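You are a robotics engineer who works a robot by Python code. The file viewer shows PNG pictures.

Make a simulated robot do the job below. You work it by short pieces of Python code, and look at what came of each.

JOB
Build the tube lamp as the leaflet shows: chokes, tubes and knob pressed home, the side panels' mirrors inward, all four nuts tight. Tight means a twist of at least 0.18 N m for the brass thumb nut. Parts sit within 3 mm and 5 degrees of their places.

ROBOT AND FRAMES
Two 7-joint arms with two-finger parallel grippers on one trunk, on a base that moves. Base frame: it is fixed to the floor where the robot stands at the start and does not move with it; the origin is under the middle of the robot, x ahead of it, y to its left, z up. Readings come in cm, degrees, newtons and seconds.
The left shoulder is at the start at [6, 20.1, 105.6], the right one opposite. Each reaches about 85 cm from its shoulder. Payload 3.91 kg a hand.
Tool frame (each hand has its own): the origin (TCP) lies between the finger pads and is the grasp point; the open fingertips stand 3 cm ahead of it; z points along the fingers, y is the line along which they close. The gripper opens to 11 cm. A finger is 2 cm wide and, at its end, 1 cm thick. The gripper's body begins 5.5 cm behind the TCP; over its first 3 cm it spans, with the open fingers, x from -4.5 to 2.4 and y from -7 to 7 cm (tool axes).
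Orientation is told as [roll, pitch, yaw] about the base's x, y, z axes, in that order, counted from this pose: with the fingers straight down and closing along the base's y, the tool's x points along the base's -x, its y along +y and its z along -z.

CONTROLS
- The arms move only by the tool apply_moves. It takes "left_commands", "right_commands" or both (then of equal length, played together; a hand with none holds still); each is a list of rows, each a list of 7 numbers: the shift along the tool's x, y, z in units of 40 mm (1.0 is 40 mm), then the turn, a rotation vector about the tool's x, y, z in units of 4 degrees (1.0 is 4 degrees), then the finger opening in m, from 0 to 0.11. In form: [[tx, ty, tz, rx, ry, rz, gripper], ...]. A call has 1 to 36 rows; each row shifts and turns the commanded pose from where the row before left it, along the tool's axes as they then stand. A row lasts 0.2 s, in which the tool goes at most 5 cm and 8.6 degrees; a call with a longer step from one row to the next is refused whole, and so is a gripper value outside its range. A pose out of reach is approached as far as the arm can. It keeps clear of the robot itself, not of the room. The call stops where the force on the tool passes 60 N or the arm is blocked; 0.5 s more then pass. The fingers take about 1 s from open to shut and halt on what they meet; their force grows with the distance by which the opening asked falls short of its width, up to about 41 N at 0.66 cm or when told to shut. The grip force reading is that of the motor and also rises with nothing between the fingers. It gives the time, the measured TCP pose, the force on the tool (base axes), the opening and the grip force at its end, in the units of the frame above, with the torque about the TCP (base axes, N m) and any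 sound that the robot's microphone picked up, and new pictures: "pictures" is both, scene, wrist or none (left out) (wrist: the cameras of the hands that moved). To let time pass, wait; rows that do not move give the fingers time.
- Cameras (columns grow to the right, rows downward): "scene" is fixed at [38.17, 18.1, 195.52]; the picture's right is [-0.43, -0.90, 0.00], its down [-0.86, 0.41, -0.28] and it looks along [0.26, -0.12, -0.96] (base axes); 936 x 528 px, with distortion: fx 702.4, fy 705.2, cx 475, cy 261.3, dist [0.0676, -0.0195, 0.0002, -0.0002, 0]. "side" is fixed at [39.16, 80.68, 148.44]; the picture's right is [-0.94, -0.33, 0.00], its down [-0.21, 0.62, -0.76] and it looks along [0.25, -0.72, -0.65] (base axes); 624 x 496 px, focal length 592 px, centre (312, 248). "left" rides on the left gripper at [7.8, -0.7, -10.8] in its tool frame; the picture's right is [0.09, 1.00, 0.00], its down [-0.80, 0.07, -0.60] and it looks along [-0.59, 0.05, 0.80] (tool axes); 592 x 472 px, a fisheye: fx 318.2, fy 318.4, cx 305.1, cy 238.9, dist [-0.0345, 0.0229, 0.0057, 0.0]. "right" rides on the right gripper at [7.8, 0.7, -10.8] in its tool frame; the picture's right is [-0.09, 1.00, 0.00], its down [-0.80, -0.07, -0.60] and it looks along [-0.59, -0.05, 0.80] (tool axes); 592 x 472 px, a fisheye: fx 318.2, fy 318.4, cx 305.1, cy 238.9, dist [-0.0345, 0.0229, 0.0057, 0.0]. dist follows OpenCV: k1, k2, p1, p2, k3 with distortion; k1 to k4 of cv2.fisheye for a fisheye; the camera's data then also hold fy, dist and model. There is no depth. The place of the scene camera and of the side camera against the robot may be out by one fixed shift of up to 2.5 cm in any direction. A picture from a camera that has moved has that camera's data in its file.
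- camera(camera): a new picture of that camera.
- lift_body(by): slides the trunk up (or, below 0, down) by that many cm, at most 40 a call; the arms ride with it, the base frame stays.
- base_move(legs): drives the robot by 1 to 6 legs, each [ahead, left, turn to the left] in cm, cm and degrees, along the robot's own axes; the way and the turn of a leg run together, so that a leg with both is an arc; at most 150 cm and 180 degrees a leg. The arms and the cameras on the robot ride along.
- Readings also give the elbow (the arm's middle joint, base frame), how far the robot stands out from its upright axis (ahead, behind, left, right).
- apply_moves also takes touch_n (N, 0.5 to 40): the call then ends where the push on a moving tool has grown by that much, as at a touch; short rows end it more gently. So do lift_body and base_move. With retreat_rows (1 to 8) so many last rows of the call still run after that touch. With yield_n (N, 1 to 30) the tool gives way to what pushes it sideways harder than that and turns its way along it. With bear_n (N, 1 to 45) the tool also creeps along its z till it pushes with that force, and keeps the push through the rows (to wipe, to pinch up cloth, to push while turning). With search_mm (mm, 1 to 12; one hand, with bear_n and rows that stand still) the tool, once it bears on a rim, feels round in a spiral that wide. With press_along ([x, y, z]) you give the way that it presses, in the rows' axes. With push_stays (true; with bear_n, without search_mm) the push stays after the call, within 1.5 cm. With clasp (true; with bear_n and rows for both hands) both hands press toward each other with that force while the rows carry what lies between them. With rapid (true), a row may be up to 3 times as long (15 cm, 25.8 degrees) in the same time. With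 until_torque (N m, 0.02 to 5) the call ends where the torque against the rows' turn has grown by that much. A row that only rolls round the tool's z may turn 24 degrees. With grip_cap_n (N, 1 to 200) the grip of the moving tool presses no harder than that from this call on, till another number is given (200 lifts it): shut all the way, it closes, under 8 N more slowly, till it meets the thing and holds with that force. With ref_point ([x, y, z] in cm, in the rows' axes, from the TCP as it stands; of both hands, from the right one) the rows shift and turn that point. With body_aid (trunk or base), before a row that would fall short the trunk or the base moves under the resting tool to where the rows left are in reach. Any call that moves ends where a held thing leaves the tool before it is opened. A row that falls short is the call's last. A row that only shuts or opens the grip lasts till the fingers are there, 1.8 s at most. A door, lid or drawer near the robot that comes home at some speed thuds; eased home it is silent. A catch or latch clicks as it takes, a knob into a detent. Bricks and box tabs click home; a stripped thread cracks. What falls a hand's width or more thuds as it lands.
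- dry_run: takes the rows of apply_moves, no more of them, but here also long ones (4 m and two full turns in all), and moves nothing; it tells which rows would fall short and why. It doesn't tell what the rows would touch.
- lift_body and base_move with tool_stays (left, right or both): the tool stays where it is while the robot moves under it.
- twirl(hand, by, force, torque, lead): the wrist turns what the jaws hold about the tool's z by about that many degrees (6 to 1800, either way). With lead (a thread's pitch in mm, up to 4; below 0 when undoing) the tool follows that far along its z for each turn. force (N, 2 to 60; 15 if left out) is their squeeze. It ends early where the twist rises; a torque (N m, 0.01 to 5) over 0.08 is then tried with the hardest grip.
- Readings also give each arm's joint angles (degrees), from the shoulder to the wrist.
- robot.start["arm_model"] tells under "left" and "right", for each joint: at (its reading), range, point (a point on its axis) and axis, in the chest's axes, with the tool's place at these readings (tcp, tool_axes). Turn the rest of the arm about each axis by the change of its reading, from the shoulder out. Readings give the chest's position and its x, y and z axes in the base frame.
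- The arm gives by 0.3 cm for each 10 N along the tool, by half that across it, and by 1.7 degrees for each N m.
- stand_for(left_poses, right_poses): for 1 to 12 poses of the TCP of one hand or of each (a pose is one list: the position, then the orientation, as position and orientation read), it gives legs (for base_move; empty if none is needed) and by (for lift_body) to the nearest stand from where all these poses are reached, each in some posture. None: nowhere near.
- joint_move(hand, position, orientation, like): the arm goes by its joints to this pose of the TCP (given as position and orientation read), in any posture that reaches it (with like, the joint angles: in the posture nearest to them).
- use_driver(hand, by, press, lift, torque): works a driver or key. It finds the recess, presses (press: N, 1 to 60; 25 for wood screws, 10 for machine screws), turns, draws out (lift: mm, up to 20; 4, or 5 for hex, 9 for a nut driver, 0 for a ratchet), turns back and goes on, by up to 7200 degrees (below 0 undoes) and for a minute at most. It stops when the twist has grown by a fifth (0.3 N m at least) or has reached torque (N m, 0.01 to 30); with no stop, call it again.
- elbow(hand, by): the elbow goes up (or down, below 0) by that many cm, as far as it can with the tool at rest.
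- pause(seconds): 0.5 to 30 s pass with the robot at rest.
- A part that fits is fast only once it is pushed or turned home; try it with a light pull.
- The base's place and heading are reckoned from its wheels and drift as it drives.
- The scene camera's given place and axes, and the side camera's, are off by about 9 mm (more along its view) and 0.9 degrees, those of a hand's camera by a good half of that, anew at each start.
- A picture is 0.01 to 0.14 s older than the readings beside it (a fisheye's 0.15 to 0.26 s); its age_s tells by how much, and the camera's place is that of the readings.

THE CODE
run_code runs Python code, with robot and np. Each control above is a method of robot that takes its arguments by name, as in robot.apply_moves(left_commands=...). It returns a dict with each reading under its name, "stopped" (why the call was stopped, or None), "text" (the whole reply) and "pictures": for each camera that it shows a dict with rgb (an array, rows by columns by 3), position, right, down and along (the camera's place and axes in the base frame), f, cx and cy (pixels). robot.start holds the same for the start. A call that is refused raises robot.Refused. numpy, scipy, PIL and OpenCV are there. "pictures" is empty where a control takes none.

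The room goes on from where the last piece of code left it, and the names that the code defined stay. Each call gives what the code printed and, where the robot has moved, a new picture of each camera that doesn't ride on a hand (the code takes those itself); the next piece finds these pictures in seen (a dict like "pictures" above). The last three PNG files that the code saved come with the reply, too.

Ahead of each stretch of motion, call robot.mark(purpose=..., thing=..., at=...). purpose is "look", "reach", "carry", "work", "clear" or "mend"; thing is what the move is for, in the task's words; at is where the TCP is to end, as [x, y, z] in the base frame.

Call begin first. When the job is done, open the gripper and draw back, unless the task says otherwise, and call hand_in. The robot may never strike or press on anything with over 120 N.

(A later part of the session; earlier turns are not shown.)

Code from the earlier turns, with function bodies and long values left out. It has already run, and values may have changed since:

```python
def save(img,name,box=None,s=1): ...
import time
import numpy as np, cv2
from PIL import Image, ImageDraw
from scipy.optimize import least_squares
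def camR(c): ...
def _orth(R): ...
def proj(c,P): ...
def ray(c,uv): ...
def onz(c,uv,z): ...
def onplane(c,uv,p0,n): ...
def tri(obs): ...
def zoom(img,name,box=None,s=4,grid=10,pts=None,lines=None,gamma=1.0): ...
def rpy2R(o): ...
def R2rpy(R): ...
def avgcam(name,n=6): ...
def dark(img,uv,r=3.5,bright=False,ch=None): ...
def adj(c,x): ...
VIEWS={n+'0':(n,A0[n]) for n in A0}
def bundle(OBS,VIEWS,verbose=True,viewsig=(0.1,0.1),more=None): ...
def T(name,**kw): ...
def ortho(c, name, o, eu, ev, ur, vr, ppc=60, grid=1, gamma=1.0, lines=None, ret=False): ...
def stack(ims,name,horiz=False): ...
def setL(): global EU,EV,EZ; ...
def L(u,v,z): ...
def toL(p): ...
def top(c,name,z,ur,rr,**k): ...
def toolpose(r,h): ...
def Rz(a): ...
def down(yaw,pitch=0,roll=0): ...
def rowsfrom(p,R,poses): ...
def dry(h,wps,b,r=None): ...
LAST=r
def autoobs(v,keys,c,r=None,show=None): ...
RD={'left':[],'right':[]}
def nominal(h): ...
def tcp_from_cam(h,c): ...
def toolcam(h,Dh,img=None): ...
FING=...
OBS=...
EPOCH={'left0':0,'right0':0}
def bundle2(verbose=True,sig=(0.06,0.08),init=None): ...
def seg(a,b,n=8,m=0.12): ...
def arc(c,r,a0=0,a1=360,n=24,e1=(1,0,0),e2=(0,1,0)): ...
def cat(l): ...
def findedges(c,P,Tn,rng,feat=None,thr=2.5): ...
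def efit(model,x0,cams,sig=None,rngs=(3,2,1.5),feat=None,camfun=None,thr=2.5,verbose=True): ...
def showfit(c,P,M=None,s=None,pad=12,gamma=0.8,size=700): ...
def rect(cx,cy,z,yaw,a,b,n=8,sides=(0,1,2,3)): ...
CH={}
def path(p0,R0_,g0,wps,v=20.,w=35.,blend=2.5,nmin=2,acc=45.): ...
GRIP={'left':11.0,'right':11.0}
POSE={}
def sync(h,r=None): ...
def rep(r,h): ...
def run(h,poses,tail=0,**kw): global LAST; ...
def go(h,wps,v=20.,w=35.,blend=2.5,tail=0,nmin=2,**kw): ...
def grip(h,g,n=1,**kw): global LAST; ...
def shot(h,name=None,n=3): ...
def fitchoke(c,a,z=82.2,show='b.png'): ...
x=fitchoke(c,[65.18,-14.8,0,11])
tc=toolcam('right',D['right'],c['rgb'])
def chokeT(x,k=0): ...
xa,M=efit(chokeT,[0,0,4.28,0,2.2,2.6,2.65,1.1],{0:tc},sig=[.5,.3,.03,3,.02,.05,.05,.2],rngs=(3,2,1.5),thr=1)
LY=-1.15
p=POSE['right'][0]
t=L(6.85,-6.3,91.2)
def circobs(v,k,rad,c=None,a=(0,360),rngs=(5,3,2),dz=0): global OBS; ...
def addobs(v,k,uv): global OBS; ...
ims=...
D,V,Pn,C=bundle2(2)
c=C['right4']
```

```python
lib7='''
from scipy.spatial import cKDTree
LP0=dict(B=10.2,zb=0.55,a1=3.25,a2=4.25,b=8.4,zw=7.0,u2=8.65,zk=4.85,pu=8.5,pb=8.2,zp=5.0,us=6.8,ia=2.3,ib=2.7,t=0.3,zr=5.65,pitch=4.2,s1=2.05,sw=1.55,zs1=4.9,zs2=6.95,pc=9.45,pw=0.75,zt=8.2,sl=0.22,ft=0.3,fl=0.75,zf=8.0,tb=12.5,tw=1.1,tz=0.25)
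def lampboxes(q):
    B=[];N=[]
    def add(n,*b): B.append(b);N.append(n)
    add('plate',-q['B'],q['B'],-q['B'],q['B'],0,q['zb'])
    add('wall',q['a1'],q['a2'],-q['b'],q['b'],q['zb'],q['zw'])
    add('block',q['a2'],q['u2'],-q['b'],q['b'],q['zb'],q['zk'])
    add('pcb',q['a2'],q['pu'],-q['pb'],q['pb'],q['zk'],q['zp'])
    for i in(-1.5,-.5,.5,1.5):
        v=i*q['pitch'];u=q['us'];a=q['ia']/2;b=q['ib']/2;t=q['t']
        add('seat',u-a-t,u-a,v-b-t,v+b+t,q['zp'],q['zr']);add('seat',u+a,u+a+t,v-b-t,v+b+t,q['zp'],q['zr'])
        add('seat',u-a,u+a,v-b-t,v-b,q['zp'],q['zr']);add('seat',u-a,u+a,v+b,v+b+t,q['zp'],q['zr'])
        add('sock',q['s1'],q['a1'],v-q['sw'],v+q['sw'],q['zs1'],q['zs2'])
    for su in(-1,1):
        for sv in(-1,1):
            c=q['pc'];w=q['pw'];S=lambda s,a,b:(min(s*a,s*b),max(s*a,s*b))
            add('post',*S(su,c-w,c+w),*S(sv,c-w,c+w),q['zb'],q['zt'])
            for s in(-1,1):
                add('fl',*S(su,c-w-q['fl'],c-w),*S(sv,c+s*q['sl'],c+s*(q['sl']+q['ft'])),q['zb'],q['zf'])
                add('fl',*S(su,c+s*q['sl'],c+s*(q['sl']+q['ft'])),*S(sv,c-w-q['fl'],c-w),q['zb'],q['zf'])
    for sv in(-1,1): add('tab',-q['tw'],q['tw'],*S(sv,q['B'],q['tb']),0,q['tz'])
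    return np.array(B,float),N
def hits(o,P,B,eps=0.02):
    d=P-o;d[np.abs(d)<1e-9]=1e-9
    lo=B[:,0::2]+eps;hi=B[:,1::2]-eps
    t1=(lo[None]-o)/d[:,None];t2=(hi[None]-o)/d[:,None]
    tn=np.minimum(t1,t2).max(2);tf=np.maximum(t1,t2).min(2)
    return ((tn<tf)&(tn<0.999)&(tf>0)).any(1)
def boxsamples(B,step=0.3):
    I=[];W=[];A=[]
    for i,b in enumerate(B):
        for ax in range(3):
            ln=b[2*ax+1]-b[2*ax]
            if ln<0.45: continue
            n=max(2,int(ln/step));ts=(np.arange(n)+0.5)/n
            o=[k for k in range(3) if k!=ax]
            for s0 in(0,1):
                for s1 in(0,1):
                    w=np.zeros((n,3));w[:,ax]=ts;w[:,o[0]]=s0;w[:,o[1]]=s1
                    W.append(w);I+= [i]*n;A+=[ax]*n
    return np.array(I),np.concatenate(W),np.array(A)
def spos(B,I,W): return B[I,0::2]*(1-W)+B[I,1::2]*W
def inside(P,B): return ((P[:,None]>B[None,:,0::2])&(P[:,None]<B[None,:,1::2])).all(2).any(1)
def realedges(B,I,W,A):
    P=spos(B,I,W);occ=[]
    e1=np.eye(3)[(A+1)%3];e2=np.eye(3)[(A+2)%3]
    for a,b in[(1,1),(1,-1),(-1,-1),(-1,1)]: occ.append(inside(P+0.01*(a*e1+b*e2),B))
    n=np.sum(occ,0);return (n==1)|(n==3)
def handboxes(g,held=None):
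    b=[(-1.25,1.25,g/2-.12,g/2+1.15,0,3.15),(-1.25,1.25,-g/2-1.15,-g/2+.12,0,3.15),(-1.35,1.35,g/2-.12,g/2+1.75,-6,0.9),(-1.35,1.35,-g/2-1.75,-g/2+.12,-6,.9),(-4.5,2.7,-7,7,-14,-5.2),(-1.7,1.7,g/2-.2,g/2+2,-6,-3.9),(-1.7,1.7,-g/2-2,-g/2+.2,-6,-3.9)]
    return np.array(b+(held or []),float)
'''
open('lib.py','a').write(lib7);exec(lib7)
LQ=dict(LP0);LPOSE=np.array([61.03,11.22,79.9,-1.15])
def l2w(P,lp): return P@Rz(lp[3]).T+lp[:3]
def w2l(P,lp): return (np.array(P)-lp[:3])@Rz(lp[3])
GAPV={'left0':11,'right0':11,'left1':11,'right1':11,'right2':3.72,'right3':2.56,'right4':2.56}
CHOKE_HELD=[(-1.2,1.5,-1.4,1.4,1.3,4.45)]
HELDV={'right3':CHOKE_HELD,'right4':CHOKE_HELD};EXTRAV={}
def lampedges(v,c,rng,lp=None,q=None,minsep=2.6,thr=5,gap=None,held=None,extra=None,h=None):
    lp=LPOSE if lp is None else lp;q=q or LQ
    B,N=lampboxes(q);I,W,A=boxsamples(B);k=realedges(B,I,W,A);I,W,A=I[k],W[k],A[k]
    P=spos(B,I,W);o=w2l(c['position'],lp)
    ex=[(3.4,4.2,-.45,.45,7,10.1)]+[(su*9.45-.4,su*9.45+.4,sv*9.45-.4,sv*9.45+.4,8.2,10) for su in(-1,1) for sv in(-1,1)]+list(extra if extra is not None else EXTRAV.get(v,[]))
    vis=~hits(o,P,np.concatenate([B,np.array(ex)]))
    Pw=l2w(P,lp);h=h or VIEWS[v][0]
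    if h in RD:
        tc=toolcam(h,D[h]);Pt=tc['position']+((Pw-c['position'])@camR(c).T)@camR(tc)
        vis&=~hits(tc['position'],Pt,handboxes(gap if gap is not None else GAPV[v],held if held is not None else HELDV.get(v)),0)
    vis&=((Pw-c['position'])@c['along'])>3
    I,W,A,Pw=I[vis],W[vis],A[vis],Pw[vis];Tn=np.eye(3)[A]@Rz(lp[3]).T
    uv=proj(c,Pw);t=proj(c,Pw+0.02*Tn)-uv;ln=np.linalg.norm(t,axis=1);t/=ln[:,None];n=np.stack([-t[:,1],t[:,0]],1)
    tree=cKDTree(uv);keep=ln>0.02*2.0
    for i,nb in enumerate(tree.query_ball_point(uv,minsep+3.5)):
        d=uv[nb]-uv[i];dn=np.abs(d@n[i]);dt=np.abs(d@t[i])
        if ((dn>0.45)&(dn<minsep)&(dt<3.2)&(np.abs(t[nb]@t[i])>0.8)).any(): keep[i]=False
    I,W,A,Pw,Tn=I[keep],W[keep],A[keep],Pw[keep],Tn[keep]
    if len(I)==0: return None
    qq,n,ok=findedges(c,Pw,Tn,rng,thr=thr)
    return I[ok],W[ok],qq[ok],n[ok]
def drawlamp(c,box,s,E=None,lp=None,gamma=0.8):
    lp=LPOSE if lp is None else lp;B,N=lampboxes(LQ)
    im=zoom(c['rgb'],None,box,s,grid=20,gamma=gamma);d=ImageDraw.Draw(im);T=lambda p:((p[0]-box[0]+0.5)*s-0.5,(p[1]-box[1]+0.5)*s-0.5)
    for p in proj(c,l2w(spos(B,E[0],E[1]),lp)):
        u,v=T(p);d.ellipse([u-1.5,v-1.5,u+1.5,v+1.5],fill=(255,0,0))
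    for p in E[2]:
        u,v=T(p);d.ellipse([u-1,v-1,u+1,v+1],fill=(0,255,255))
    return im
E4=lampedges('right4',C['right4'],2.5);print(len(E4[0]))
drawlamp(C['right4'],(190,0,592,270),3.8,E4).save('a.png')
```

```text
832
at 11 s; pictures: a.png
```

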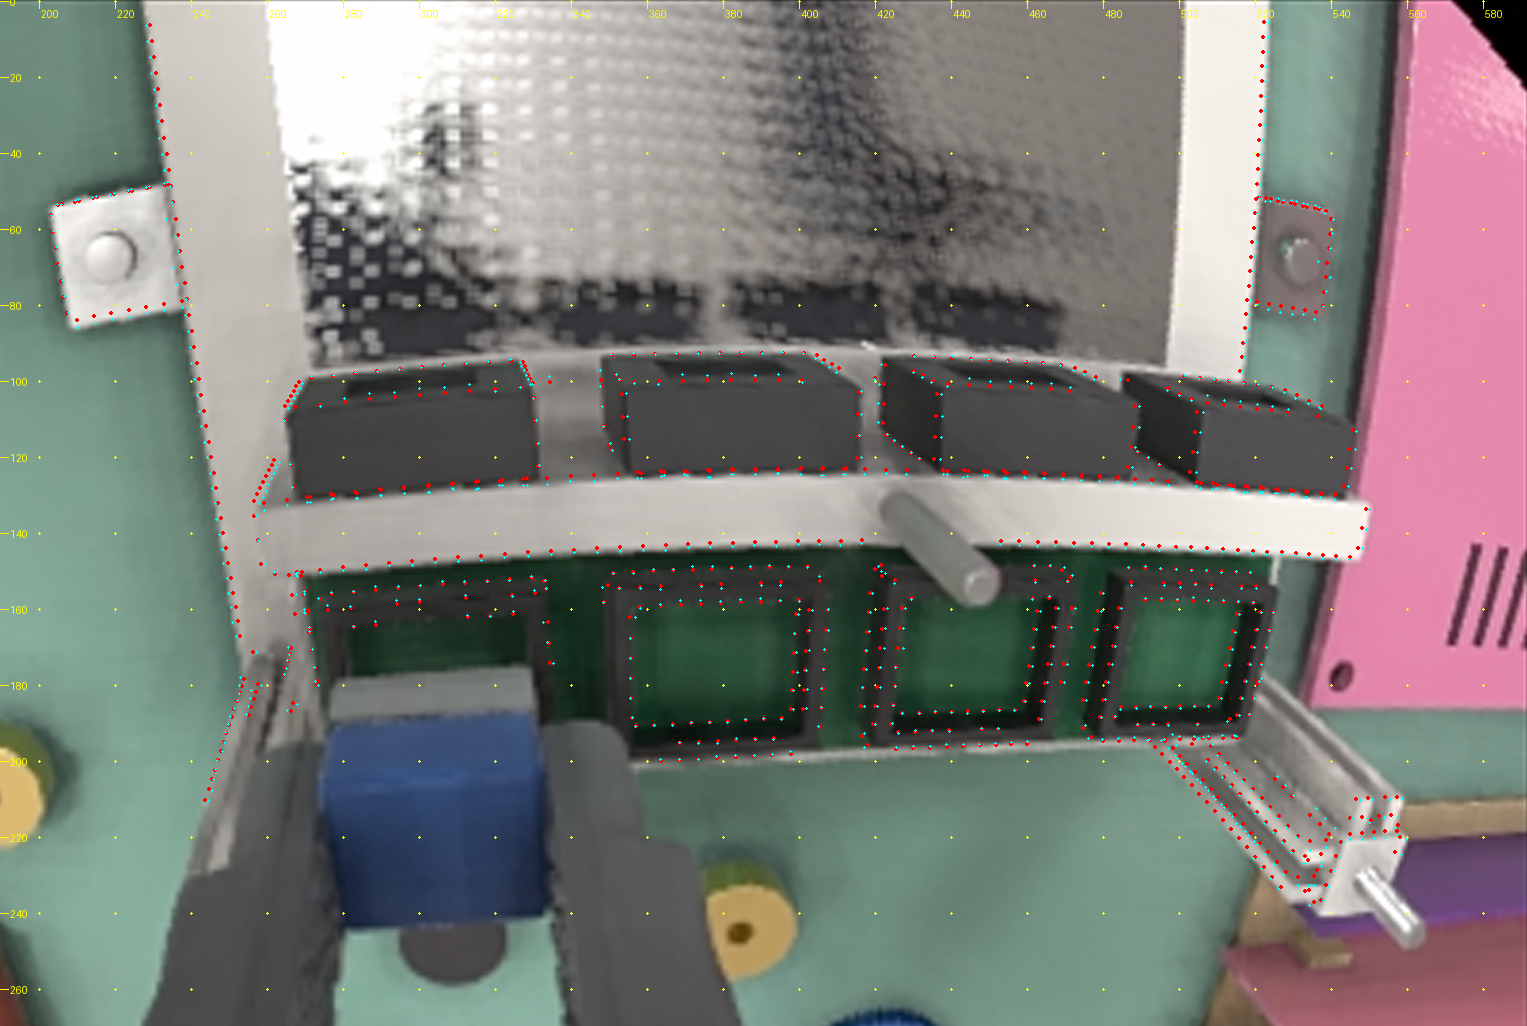

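```python
def fuse(h,c,pr):
    pc,Rc=tcp_from_cam(h,c);p,R=pr;c=dict(c)
    Rm=_orth(Rc+R);pm=(p+pc)/2;off,M=nominal(h)
    c['position']=pm+Rm@off;c['right'],c['down'],c['along']=M@Rm.T
    return c
for v,h,i in [('left0','left',0),('left1','left',1),('right0','right',0),('right1','right',1),('right2','right',2),('right3','right',4),('right4','right',5)]:
    assert np.allclose(RD[h][i][1]['position'],VIEWS[v][1]['position']),v
    VIEWS[v]=(h,fuse(h,VIEWS[v][1],RD[h][i][0]))
LV=['scene0','side0','left0','right0','left1','right1','right2','right4']
EE=np.array([0.29,-0.05,0.03,0.94,3.0]);QK=list(LP0)
def bundle3(rng=2.0,verbose=1,sig=(0.05,0.06),ew=0.6,qs=0.15):
    global D,V,Pn,C,LQ,LPOSE,EE
    names=sorted({o[1] for o in OBS if sum(p[1]==o[1] for p in OBS)>1})
    obs=[o for o in OBS if o[1] in names];cams=['scene','side','left','right']
    hv=[v for v in VIEWS if VIEWS[v][0] in RD and (v in LV or any(o[0]==v for o in obs))]
    ED={}
    for v in LV:
        e=lampedges(v,C[v] if v in C else adj(VIEWS[v][1],D[VIEWS[v][0]]+V.get(v,0)),rng)
        if e is not None:
            k=np.arange(len(e[0]))[::max(1,len(e[0])//350)];ED[v]=tuple(a[k] for a in e)
    X0=[Pn[k] if k in Pn else tri([(adj(VIEWS[o[0]][1],D[VIEWS[o[0]][0]]),o[2]) for o in obs if o[1]==k])[0] for k in names]
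    nq=len(QK);o1=33+nq;o2=o1+6*len(hv)
    x0=np.concatenate([np.ravel([D[c] for c in cams]),EE,LPOSE,[LQ[k] for k in QK],np.ravel([V.get(v,np.zeros(6)) for v in hv]),np.ravel(X0)])
    byv={}
    for o in obs: byv.setdefault(o[0],[]).append(o)
    tc={h:toolcam(h,np.zeros(6)) for h in RD};q0=np.array([LP0[k] for k in QK])
    def unpack(x): return {c:x[6*i:6*i+6] for i,c in enumerate(cams)},{v:x[o1+6*i:o1+6+6*i] for i,v in enumerate(hv)},dict(zip(names,x[o2:].reshape(-1,3))),x[24:29],x[29:33],dict(zip(QK,x[33:o1]))
    def cam(v,D,V,E):
        n,c=VIEWS[v];c=adj(c,D[n]+(V[v] if v in V else 0))
        if EPOCH.get(v,1)==0:
            Q=Rz(E[2]);c['position']=Q@c['position']+np.array([E[0],E[1],0])
            for k in('right','down','along'):c[k]=Q@c[k]
        return c
    def rob(e): return np.sign(e)*np.sqrt(2.25*np.log1p(e*e/2.25))
    def f(x):
        D,V,Pn,E,lp,q=unpack(x);r=[];cs={v:cam(v,D,V,E) for v in set(byv)|set(ED)};B,_=lampboxes(q)
        for v,os_ in byv.items(): r.append(rob((proj(cs[v],[Pn[o[1]] for o in os_])-np.array([o[2] for o in os_])).ravel()/0.25))
        for v,(I,W,qq,n) in ED.items(): r.append(rob(((proj(cs[v],l2w(spos(B,I,W),lp))-qq)*n).sum(1)/0.35)*0.35/ew)
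        for c in cams: r.append(D[c]/np.array([1.5]*3+[0.6]*3 if c in('scene','side') else [0.4]*3+[0.5]*3))
        for v in hv: r.append(V[v]/np.array([sig[0]]*3+[sig[1]]*3))
        w,zt=E[3:5]
        for h,g,uv in FING: r.append((proj(adj(tc[h],D[h]),[[w,-g/2,zt],[-w,-g/2,zt],[w,g/2,zt],[-w,g/2,zt]])-np.array(uv)).ravel()/0.4)
        r.append([E[0]/0.4,E[1]/0.4,E[2]/0.4,(w-0.9)/0.1,(zt-3)/0.05]);r.append((x[33:o1]-q0)/qs)
        return np.concatenate(r)
    s=least_squares(f,x0,max_nfev=12)
    D,V,Pn_,EE,LPOSE,LQ=unpack(s.x);Pn.update(Pn_);C={v:cam(v,D,V,EE) for v in VIEWS}
    if verbose:
        print('E',EE.round(2),'cost',round(s.cost,1),'lamp',LPOSE.round(3));print({k:round(float(a),2) for k,a in LQ.items()})
        for c in cams: print(c,D[c].round(2))
        for h in RD: print('mount',h,adj(tc[h],D[h])['position'].round(2))
        for v in hv: print(v,V[v].round(2))
    return ED
t=time.time();bundle3(2.5,0);ED=bundle3(1.5);print(time.time()-t,{v:len(e[0]) for v,e in ED.items()})
print({k:Pn[k].round(2).tolist() for k in ['LFL','LFR','LNL','LNR','N1','N2','matNR','matNL','matFL','pin']})
drawlamp(C['right4'],(190,0,592,270),3.8,lampedges('right4',C['right4'],1.5)).save('a.png')
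stack([drawlamp(C['left1'],(90,0,275,170),4.2,ED['left1']),drawlamp(C['side0'],(230,180,415,350),4.2,ED['side0'])],'b.png',True)
```

```text
E [ 0.16 -0.08 -0.01  0.94  3.  ] cost 444.1 lamp [61.144 11.234 80.06  -1.151]
{'B': 10.26, 'zb': 0.46, 'a1': 3.22, 'a2': 4.21, 'b': 8.3, 'zw': 6.95, 'u2': 8.65, 'zk': 4.79, 'pu': 8.5, 'pb': 8.1, 'zp': 4.97, 'us': 6.69, 'ia': 2.31, 'ib': 2.71, 't': 0.29, 'zr': 5.61, 'pitch': 4.19, 's1': 2.01, 'sw': 1.52, 'zs1': 4.57, 'zs2': 6.93, 'pc': 9.48, 'pw': 0.78, 'zt': 8.2, 'sl': 0.23, 'ft': 0.3, 'fl': 0.69, 'zf': 8.0, 'tb': 12.45, 'tw': 1.17, 'tz': 0.21}
scene [-0.65 -2.62  0.78 -0.21  0.36 -0.86]
side [-1.24 -0.6   0.75  0.2   0.7  -0.1 ]
left [-0.16 -0.19 -0.7   0.3  -0.06  0.18]
right [-0.16 -0.24  0.18  0.78  0.02 -0.06]
mount left [  8.12  -1.03 -11.37]
mount right [  7.92   0.69 -10.5 ]
left0 [-0.03 -0.01  0.02  0.01 -0.01 -0.01]
right0 [ 0.03 -0.   -0.    0.    0.02  0.01]
left1 [-0.05  0.02 -0.08 -0.01 -0.03 -0.02]
right1 [ 0.05 -0.1  -0.11  0.05  0.08  0.02]
right2 [-0.02 -0.04  0.14 -0.01 -0.07 -0.04]
right4 [ 0.02  0.12  0.02 -0.03  0.01  0.02]
39.89910554885864 {'scene0': 574, 'side0': 407, 'left0': 272, 'right0': 391, 'left1': 569, 'right1': 611, 'right2': 252, 'right4': 408}
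{'LFL': [70.75, 43.94, 81.44], 'LFR': [70.37, 24.99, 81.47], 'LNL': [51.83, 44.33, 81.49], 'LNR': [51.45, 25.41, 81.51], 'N1': [76.22, 10.52, 81.16], 'N2': [70.98, -5.05, 81.16], 'matNR': [47.64, -21.9, 79.82], 'matNL': [48.9, 44.87, 79.85], 'matFL': [88.2, 44.03, 79.78], 'pin': [64.85, 11.19, 89.81]}
at 11 s; pictures: a.png, b.png
```

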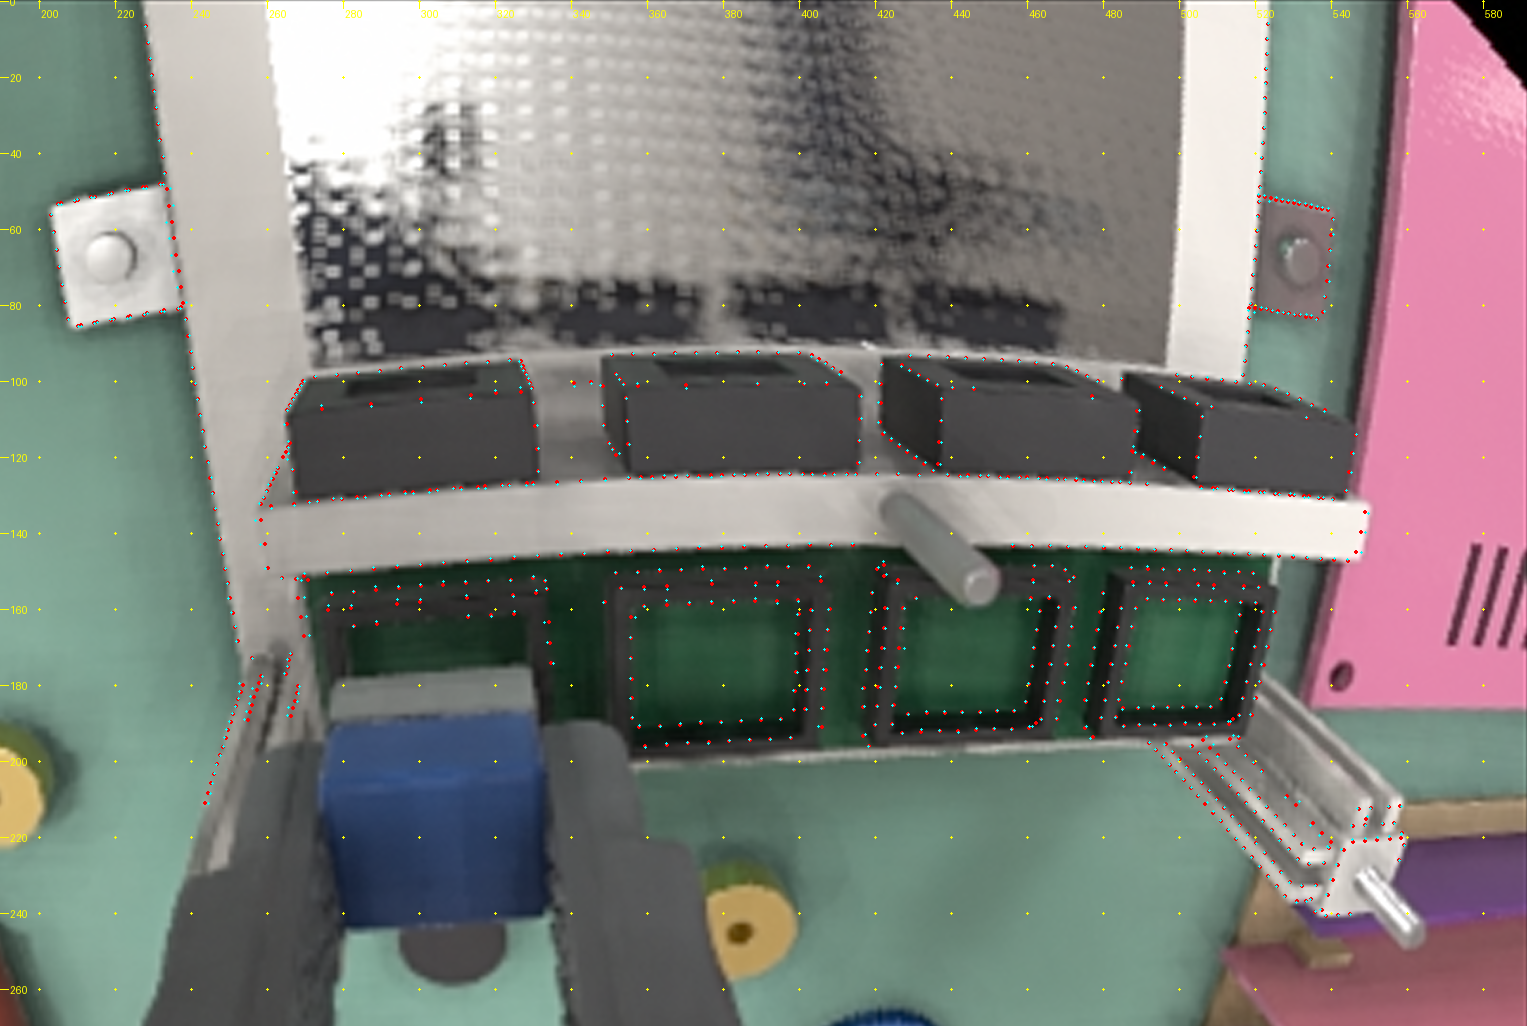

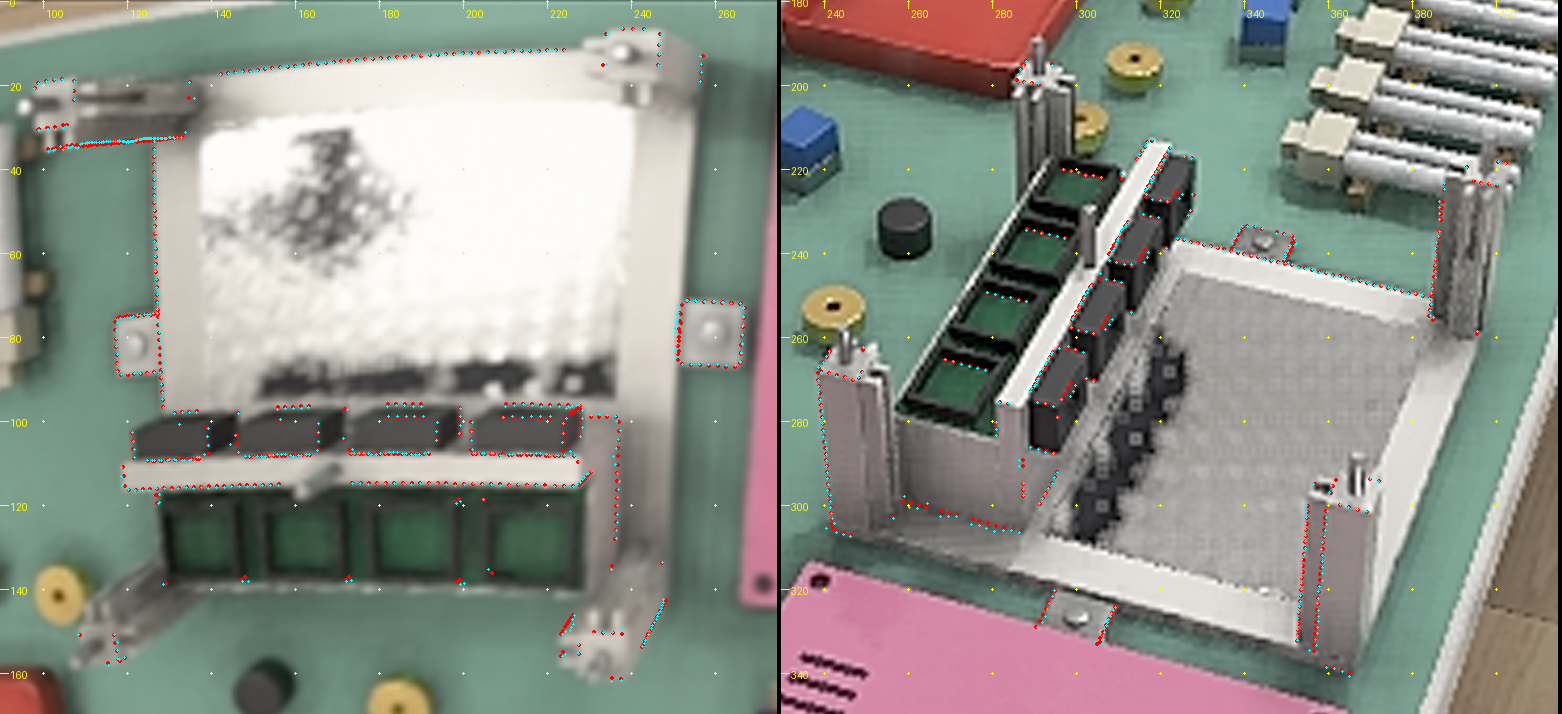

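```python
def tcp_of(h,c):
    tc=toolcam(h,D[h]);R=camR(c).T@camR(tc);R=_orth(R);return c['position']-R@tc['position'],R
NV=[4]
def shot(h,n=3):
    c,_=avgcam(h,n);NV[0]+=1;v=h+str(NV[0])
    c=fuse(h,c,toolpose(LAST,h));VIEWS[v]=(h,c);GAPV[v]=LAST[h+'_finger_gap'];C[v]=adj(c,D[h]);print('view',v)
    POSE[h]=tcp_of(h,C[v])
    return v
def pnp(v,held=None,extra=None,rngs=(4,2.5,1.5),sig=(0.08,0.08),verbose=True):
    h,c0=VIEWS[v];HELDV[v]=held;EXTRAV[v]=extra or [];x=np.zeros(6);B,_=lampboxes(LQ)
    for rng in rngs:
        I,W,qq,n=E=lampedges(v,adj(c0,D[h]+x),rng);Pw=l2w(spos(B,I,W),LPOSE)
        f=lambda x:np.concatenate([((proj(adj(c0,D[h]+x),Pw)-qq)*n).sum(1)/0.5,x/np.array([sig[0]]*3+[sig[1]]*3)])
        s=least_squares(f,x,loss='cauchy',f_scale=1.0);x=s.x
    V[v]=x;C[v]=adj(c0,D[h]+x);POSE[h]=tcp_of(h,C[v])
    if verbose: print('pnp',x.round(2),'n',len(I),'med',np.median(np.abs(s.fun[:-6])*0.5).round(2),'tcp in lamp',w2l(POSE[h][0],LPOSE).round(2),R2rpy(POSE[h][1]).round(2))
    return E
def LW(u,v,z): return l2w(np.array([u,v,z],float),LPOSE)
def heldchoke(v,Zb):
    h=VIEWS[v][0];tc=toolcam(h,D[h],C[v]['rgb'])
    xa,M=efit(chokeT,[0.1,0,Zb,0,2.15,2.6,2.7,1.25],{0:tc},sig=[.5,.3,.06,3,.05,.02,.15,.2],rngs=(5,3,2,1.5),thr=1)
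    showfit(tc,chokeT(xa)[0],M[0],pad=20).save('b.png');print('near face x',xa[0]+xa[4]/2)
    return xa
print(tcp_of('right',C['right3']))
xa=heldchoke('right4',4.03)
POSE['right']=tcp_of('right',C['right4']);print(w2l(POSE['right'][0],LPOSE).round(2),R2rpy(POSE['right'][1]).round(2))
```

```text
(array([ 65.33319866, -14.78294867,  83.85839303]), array([[-9.83076745e-01, -1.83187790e-01, -1.53197559e-03],
       [-1.83189002e-01,  9.83077470e-01,  6.90946499e-04],
       [ 1.37947772e-03,  9.59894514e-04, -9.99998588e-01]]))
x [ 3.920e-01 -2.000e-03  4.052e+00  3.640e-01  1.853e+00  2.586e+00
  3.060e+00  1.209e+00] sd [0.033 0.008 0.061 0.359 0.014 0.015 0.02  0.024] n 48 med 0.14
near face x 1.317897788431977
[ 6.95 -6.33 11.25] [ 0.13 -0.15 -1.07]
at 11 s; pictures: b.png
```

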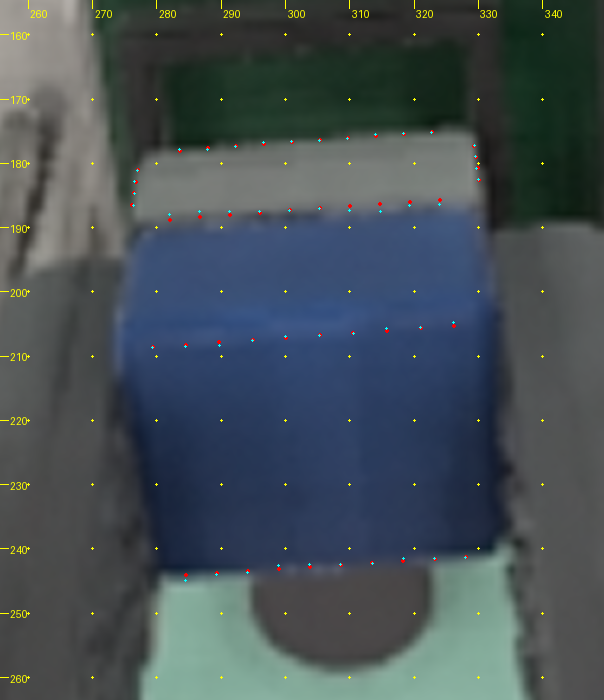

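```python
LYAW=LPOSE[3]
def inl(h): return w2l(POSE[h][0],LPOSE).round(2)
_sync0=sync
def sync(h,r=None):
    pc,Rc=_sync0(h,r)
    if r is not None:
        p,R=toolpose(r,h);POSE[h]=((p+pc)/2,_orth(R+Rc))
    return POSE[h]
def rep(r,h):
    print('t',r['time'],'stop:',r['stopped'],'| pos',POSE[h][0].round(2),R2rpy(POSE[h][1]).round(2),'lamp',inl(h),'F',r[h+'_ft_force'],'Tq',r[h+'_wrist_torque'],'gap',r[h+'_finger_gap'],'gf',r[h+'_gripper_force'],'q',r[h+'_joint angles'],'trunk',r['chest position'][2])
    known=('time','left_','right_','trunk','robot x','stands','chest','left joints allow','right joints allow')
    for l in r['text'].split('\n'):
        if not l.startswith(known): print('   >',l)
t=LW(6.90,-6.285,8.95)
robot.mark(purpose='work',thing='choke',at=list(t))
r=go('right',[(LW(6.90,-6.285,10.4),LYAW,0),(t,LYAW,0)],v=2.5,blend=0,touch_n=5)
v=shot('right');E=pnp(v,CHOKE_HELD)
zoom(C[v]['rgb'],'a.png',(220,120,420,280),6,gamma=0.6)
```

```text
t 12.4 stop: stopped in row 5 (right hand): the force on the tool changed by as much as was asked; the commanded pose now lies on the row's line, as far along as the tool got | pos [67.95  4.88 89.03] [-0.2   0.02 -1.28] lamp [ 6.93 -6.22  8.97] F [2.1, -1.7, -0.7] Tq [0.03, 0.0, 0.0] gap 2.56 gf 41.4 q [-33.2, 59.0, 2.0, 79.4, -22.4, 55.5, 50.9] trunk 105.51
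   > heard: snap
   > stopped in row 5 (right hand): the force on the tool changed by as much as was asked; the commanded pose now lies on the row's line, as far along as the tool got
view right5
pnp [-0.07 -0.04  0.03 -0.16  0.    0.07] n 835 med 0.25 tcp in lamp [ 6.95 -6.29  8.94] [-0.17 -0.16 -1.34]
at 12 s; pictures: scene, side, a.png
```

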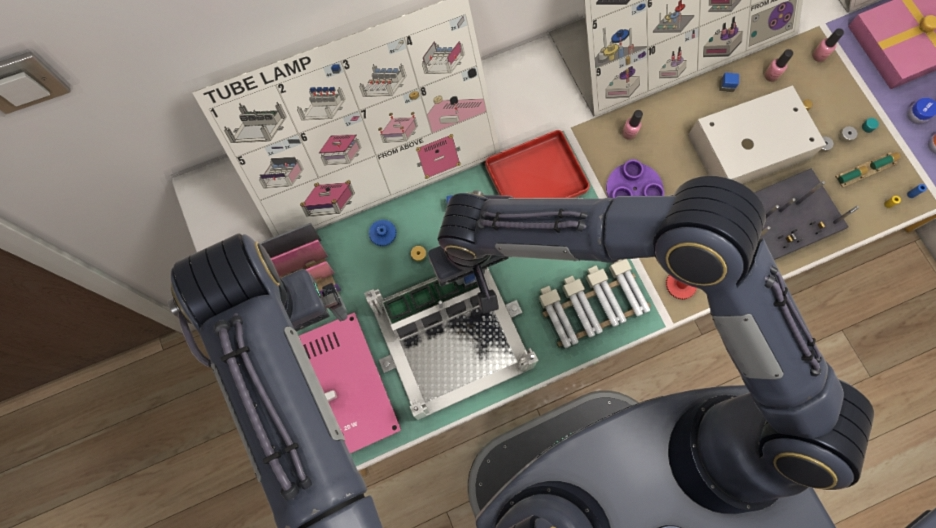

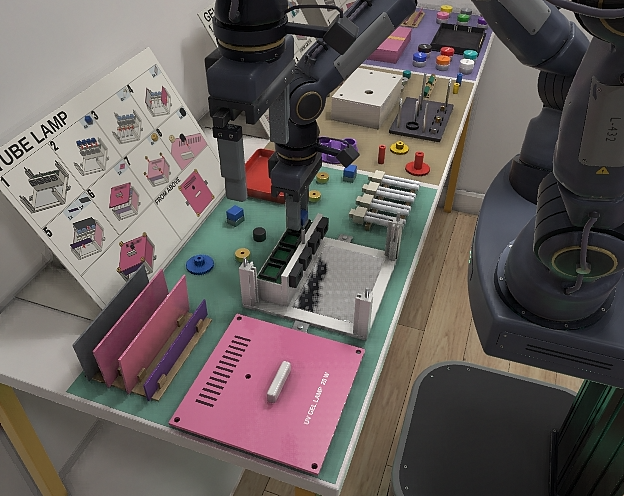

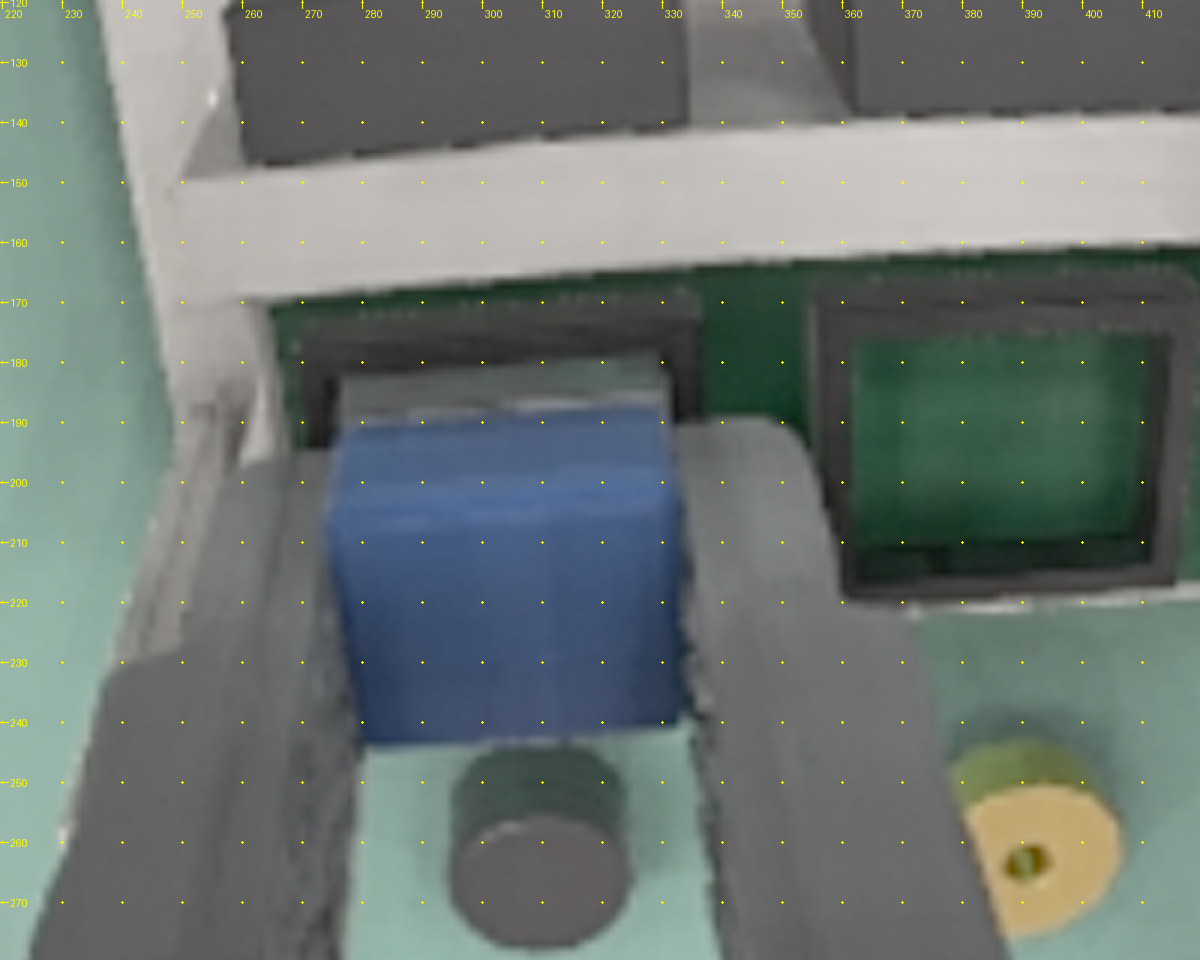

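```python
def rows(h,rr,**kw):
    global LAST
    g=GRIP[h]/100
    r=robot.apply_moves(**{h+'_commands':[[a[0]/4,a[1]/4,a[2]/4,0,0,0,g] for a in rr]},**kw);LAST=r;sync(h,r);rep(r,h);return r
Z=(0,0,0)
r=rows('right',[(0,0,0.2),(0,0,0.2),Z,Z])
r=rows('right',[(0,0,-0.3),(0,0,-0.25),Z,Z])
```

```text
t 13.3 stop: None | pos [67.95  4.88 89.02] [-0.2   0.01 -1.28] lamp [ 6.93 -6.22  8.96] F [0.7, -3.5, 7.2] Tq [-0.01, 0.06, -0.02] gap 2.56 gf 41.0 q [-33.2, 59.1, 2.0, 79.3, -22.4, 55.5, 50.9] trunk 105.52
t 14.2 stop: None | pos [67.95  4.88 89.02] [-0.2  -0.01 -1.28] lamp [ 6.94 -6.22  8.96] F [2.2, -1.1, -6.2] Tq [0.07, -0.03, 0.05] gap 2.56 gf 41.2 q [-33.3, 58.9, 2.0, 79.5, -22.4, 55.5, 50.9] trunk 105.5
at 14 s; pictures: scene, side
```

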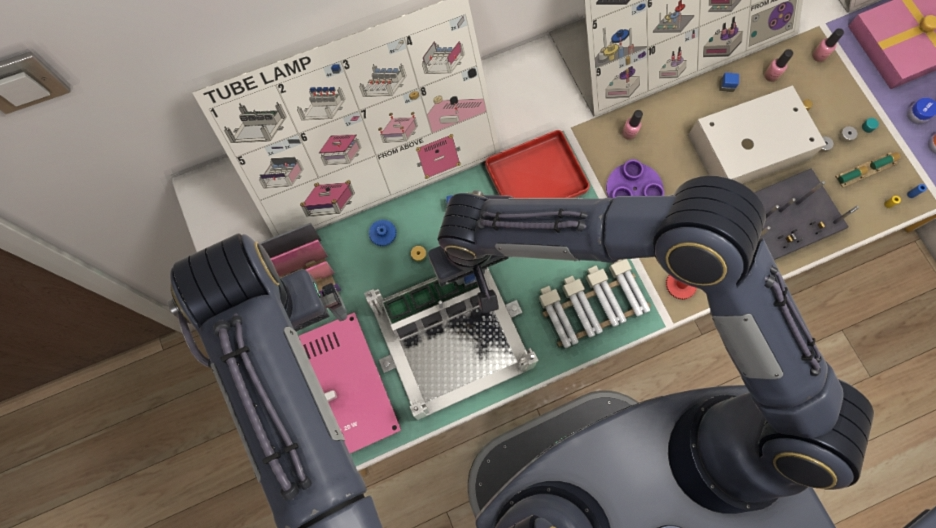

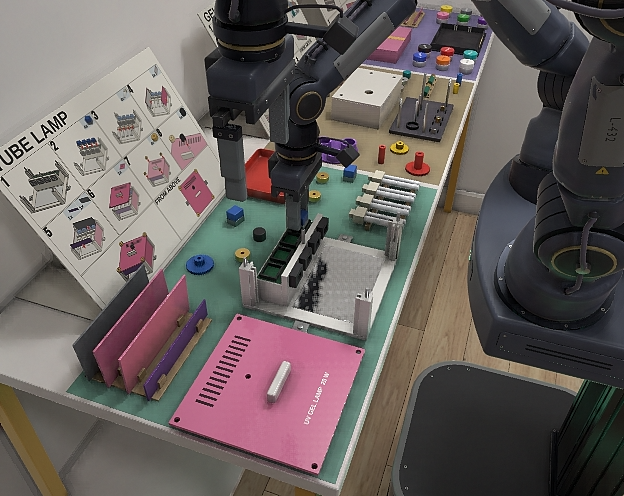

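```python
for k,vs in [('B',['scene0','right1','right2']),('C',['scene0','side0','right1','left1']),('D',['scene0','side0','right1'])]:
    x0=CH[k].copy();x0[2]=82.43;x0[0]-=0.15
    x,M=efit(lambda x,kk:rect(*x),x0,{v:C[v] for v in vs},sig=[1,1,0.1,10,.1,.1],rngs=(3,2,1.5,1.2));CH[k]=x
robot.mark(purpose='clear',thing='choke',at=list(LW(6.9,-6.3,14.5)))
r=grip('right',3.2)
a=CH['B'];p=POSE['right'][0]
robot.mark(purpose='reach',thing='choke',at=[a[0],a[1],87.5])
r=go('right',[((p[0],p[1],94.5),LYAW,3.2),((a[0]+0.3,-5,94.5),a[3],3.7),((a[0],a[1],90.5),a[3],3.7),((a[0],a[1],87.3),a[3],3.7)],blend=2.0)
v=shot('right');x=fitchoke(C[v],a,82.43)
```

```text
x [ 65.549 -19.738  82.43   -0.809   2.105   2.514] sd [0.021 0.012 0.043 0.435 0.012 0.011] n 92 med 0.17
x [ 81.761   1.211  82.427 -16.286   2.121   2.466] sd [0.015 0.012 0.018 0.896 0.02  0.019] n 127 med 0.18
x [ 82.224 -53.841  82.372 -31.299   2.141   2.446] sd [0.019 0.027 0.029 1.149 0.029 0.024] n 96 med 0.18
t 16.0 stop: None | pos [67.93  4.92 89.01] [-0.27  0.07 -1.3 ] lamp [ 6.91 -6.18  8.95] F [0.7, -0.2, 0.9] Tq [0.03, 0.0, 0.04] gap 3.23 gf 0.0 q [-33.2, 59.1, 2.0, 79.2, -22.4, 55.7, 50.8] trunk 105.6
t 18.6 stop: None | pos [ 65.53 -19.74  87.47] [-0.01  0.02 -0.66] lamp [  5.01 -30.88   7.41] F [0.3, 0.6, 0.5] Tq [0.0, 0.03, -0.02] gap 3.63 gf 0.0 q [-10.0, 38.2, -4.6, 106.9, -27.0, 40.4, 28.7] trunk 105.57
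view right6
x [ 65.305 -19.669  -1.102   2.066   2.54 ] sd [0.009 0.006 0.629 0.017 0.012] n 32 med 0.26
at 19 s; pictures: scene, side, b.png
```

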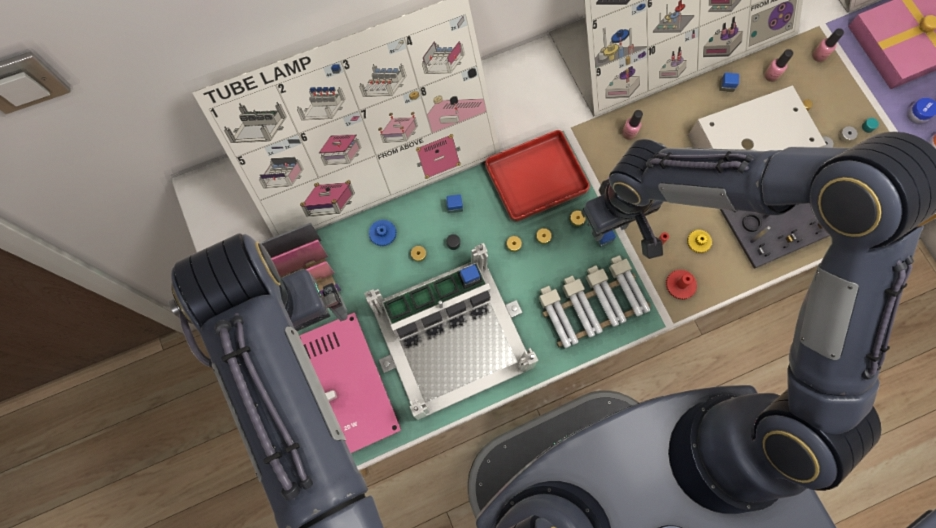

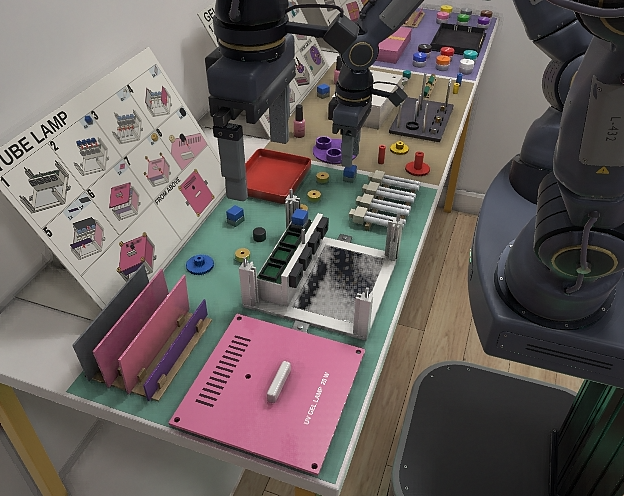

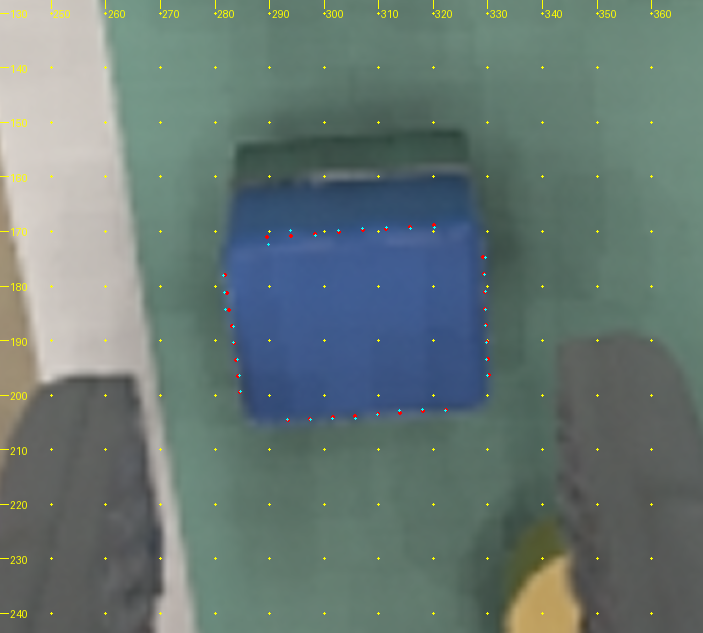

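```python
def heldchoke(v,Zb):
    h=VIEWS[v][0];tc=toolcam(h,D[h],C[v]['rgb'])
    def m(x,k=0):
        X,Y,Z_,yaw=x;Q=Rz(yaw);f=lambda p:np.array([X,Y,0])+Q@np.array(p);a,b,H=2.2,2.6,2.6
        return cat([seg(f((a/2,-b/2,Z_)),f((a/2,b/2,Z_)),12),seg(f((-a/2+.02,-b/2,Z_-H)),f((-a/2+.02,b/2,Z_-H)),12),seg(f((a/2,-b/2,Z_)),f((a/2,-b/2,Z_-1.1)),4,.25),seg(f((a/2,b/2,Z_)),f((a/2,b/2,Z_-1.1)),4,.25)])
    xa,M=efit(m,[0.05,0,Zb,0],{0:tc},sig=[.5,.3,.02,3],rngs=(6,3,2,1.5),thr=1)
    showfit(tc,m(xa)[0],M[0],pad=20,size=500).save('b.png');return xa
heldchoke('right4',4.0)
def pickchoke(h,x,y,yaw,z=83.9):
    robot.mark(purpose='reach',thing='choke',at=[x,y,z])
    go(h,[((x,y,z),yaw,3.6)],v=10);grip(h,0)
    return POSE[h][0][2]-79.85
Zb=pickchoke('right',65.35,-19.68,-1.0)
p=POSE['right'][0];t=LW(6.69,-2.095,10.9)
robot.mark(purpose='carry',thing='choke',at=list(t))
r=go('right',[((p[0],p[1]+3,95.5),LYAW,0),((t[0],t[1],95.5),LYAW,0),(t,LYAW,0)],blend=2.0)
CK=lambda v:(5.55,7.85,v-1.35,v+1.35,5,7.7)
EX=[CK(-6.285)]
v=shot('right');E=pnp(v,CHOKE_HELD,EX);xa=heldchoke(v,Zb)
drawlamp(C[v],(130,60,530,270),3.8,E).save('a.png')
```

```text
x [ 0.242 -0.011  3.995  0.135] sd [0.01  0.009 0.017 0.419] n 32 med 0.14
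t 19.7 stop: None | pos [ 65.35 -19.7   84.  ] [-0.04  0.01 -1.25] lamp [  4.83 -30.85   3.94] F [0.5, 0.2, -0.7] Tq [0.03, -0.01, -0.01] gap 3.63 gf 0.2 q [-9.6, 43.1, -6.2, 107.2, -28.2, 35.0, 30.3] trunk 105.57
t 20.4 stop: None | pos [ 65.5  -19.68  84.03] [-0.05  0.03 -1.2 ] lamp [  4.98 -30.82   3.97] F [0.9, 0.5, 1.3] Tq [-0.02, 0.0, -0.06] gap 2.52 gf 41.2 q [-9.6, 43.1, -6.2, 107.0, -28.2, 35.2, 30.3] trunk 105.58
t 23.6 stop: None | pos [67.59  9.01 90.85] [-0.08  0.15 -1.28] lamp [ 6.49 -2.09 10.79] F [-0.1, -0.7, 0.1] Tq [0.0, 0.0, 0.02] gap 2.52 gf 41.6 q [-37.3, 61.4, 2.4, 72.5, -20.3, 60.6, 52.3] trunk 105.5
view right7
pnp [-0.01  0.07  0.07 -0.22  0.02  0.05] n 913 med 0.25 tcp in lamp [ 6.63 -2.11 10.8 ] [-0.05 -0.07 -1.31]
x [-0.024 -0.02   4.129 -0.04 ] sd [0.018 0.009 0.03  0.381] n 32 med 0.14
at 24 s; pictures: scene, side, b.png, a.png
```

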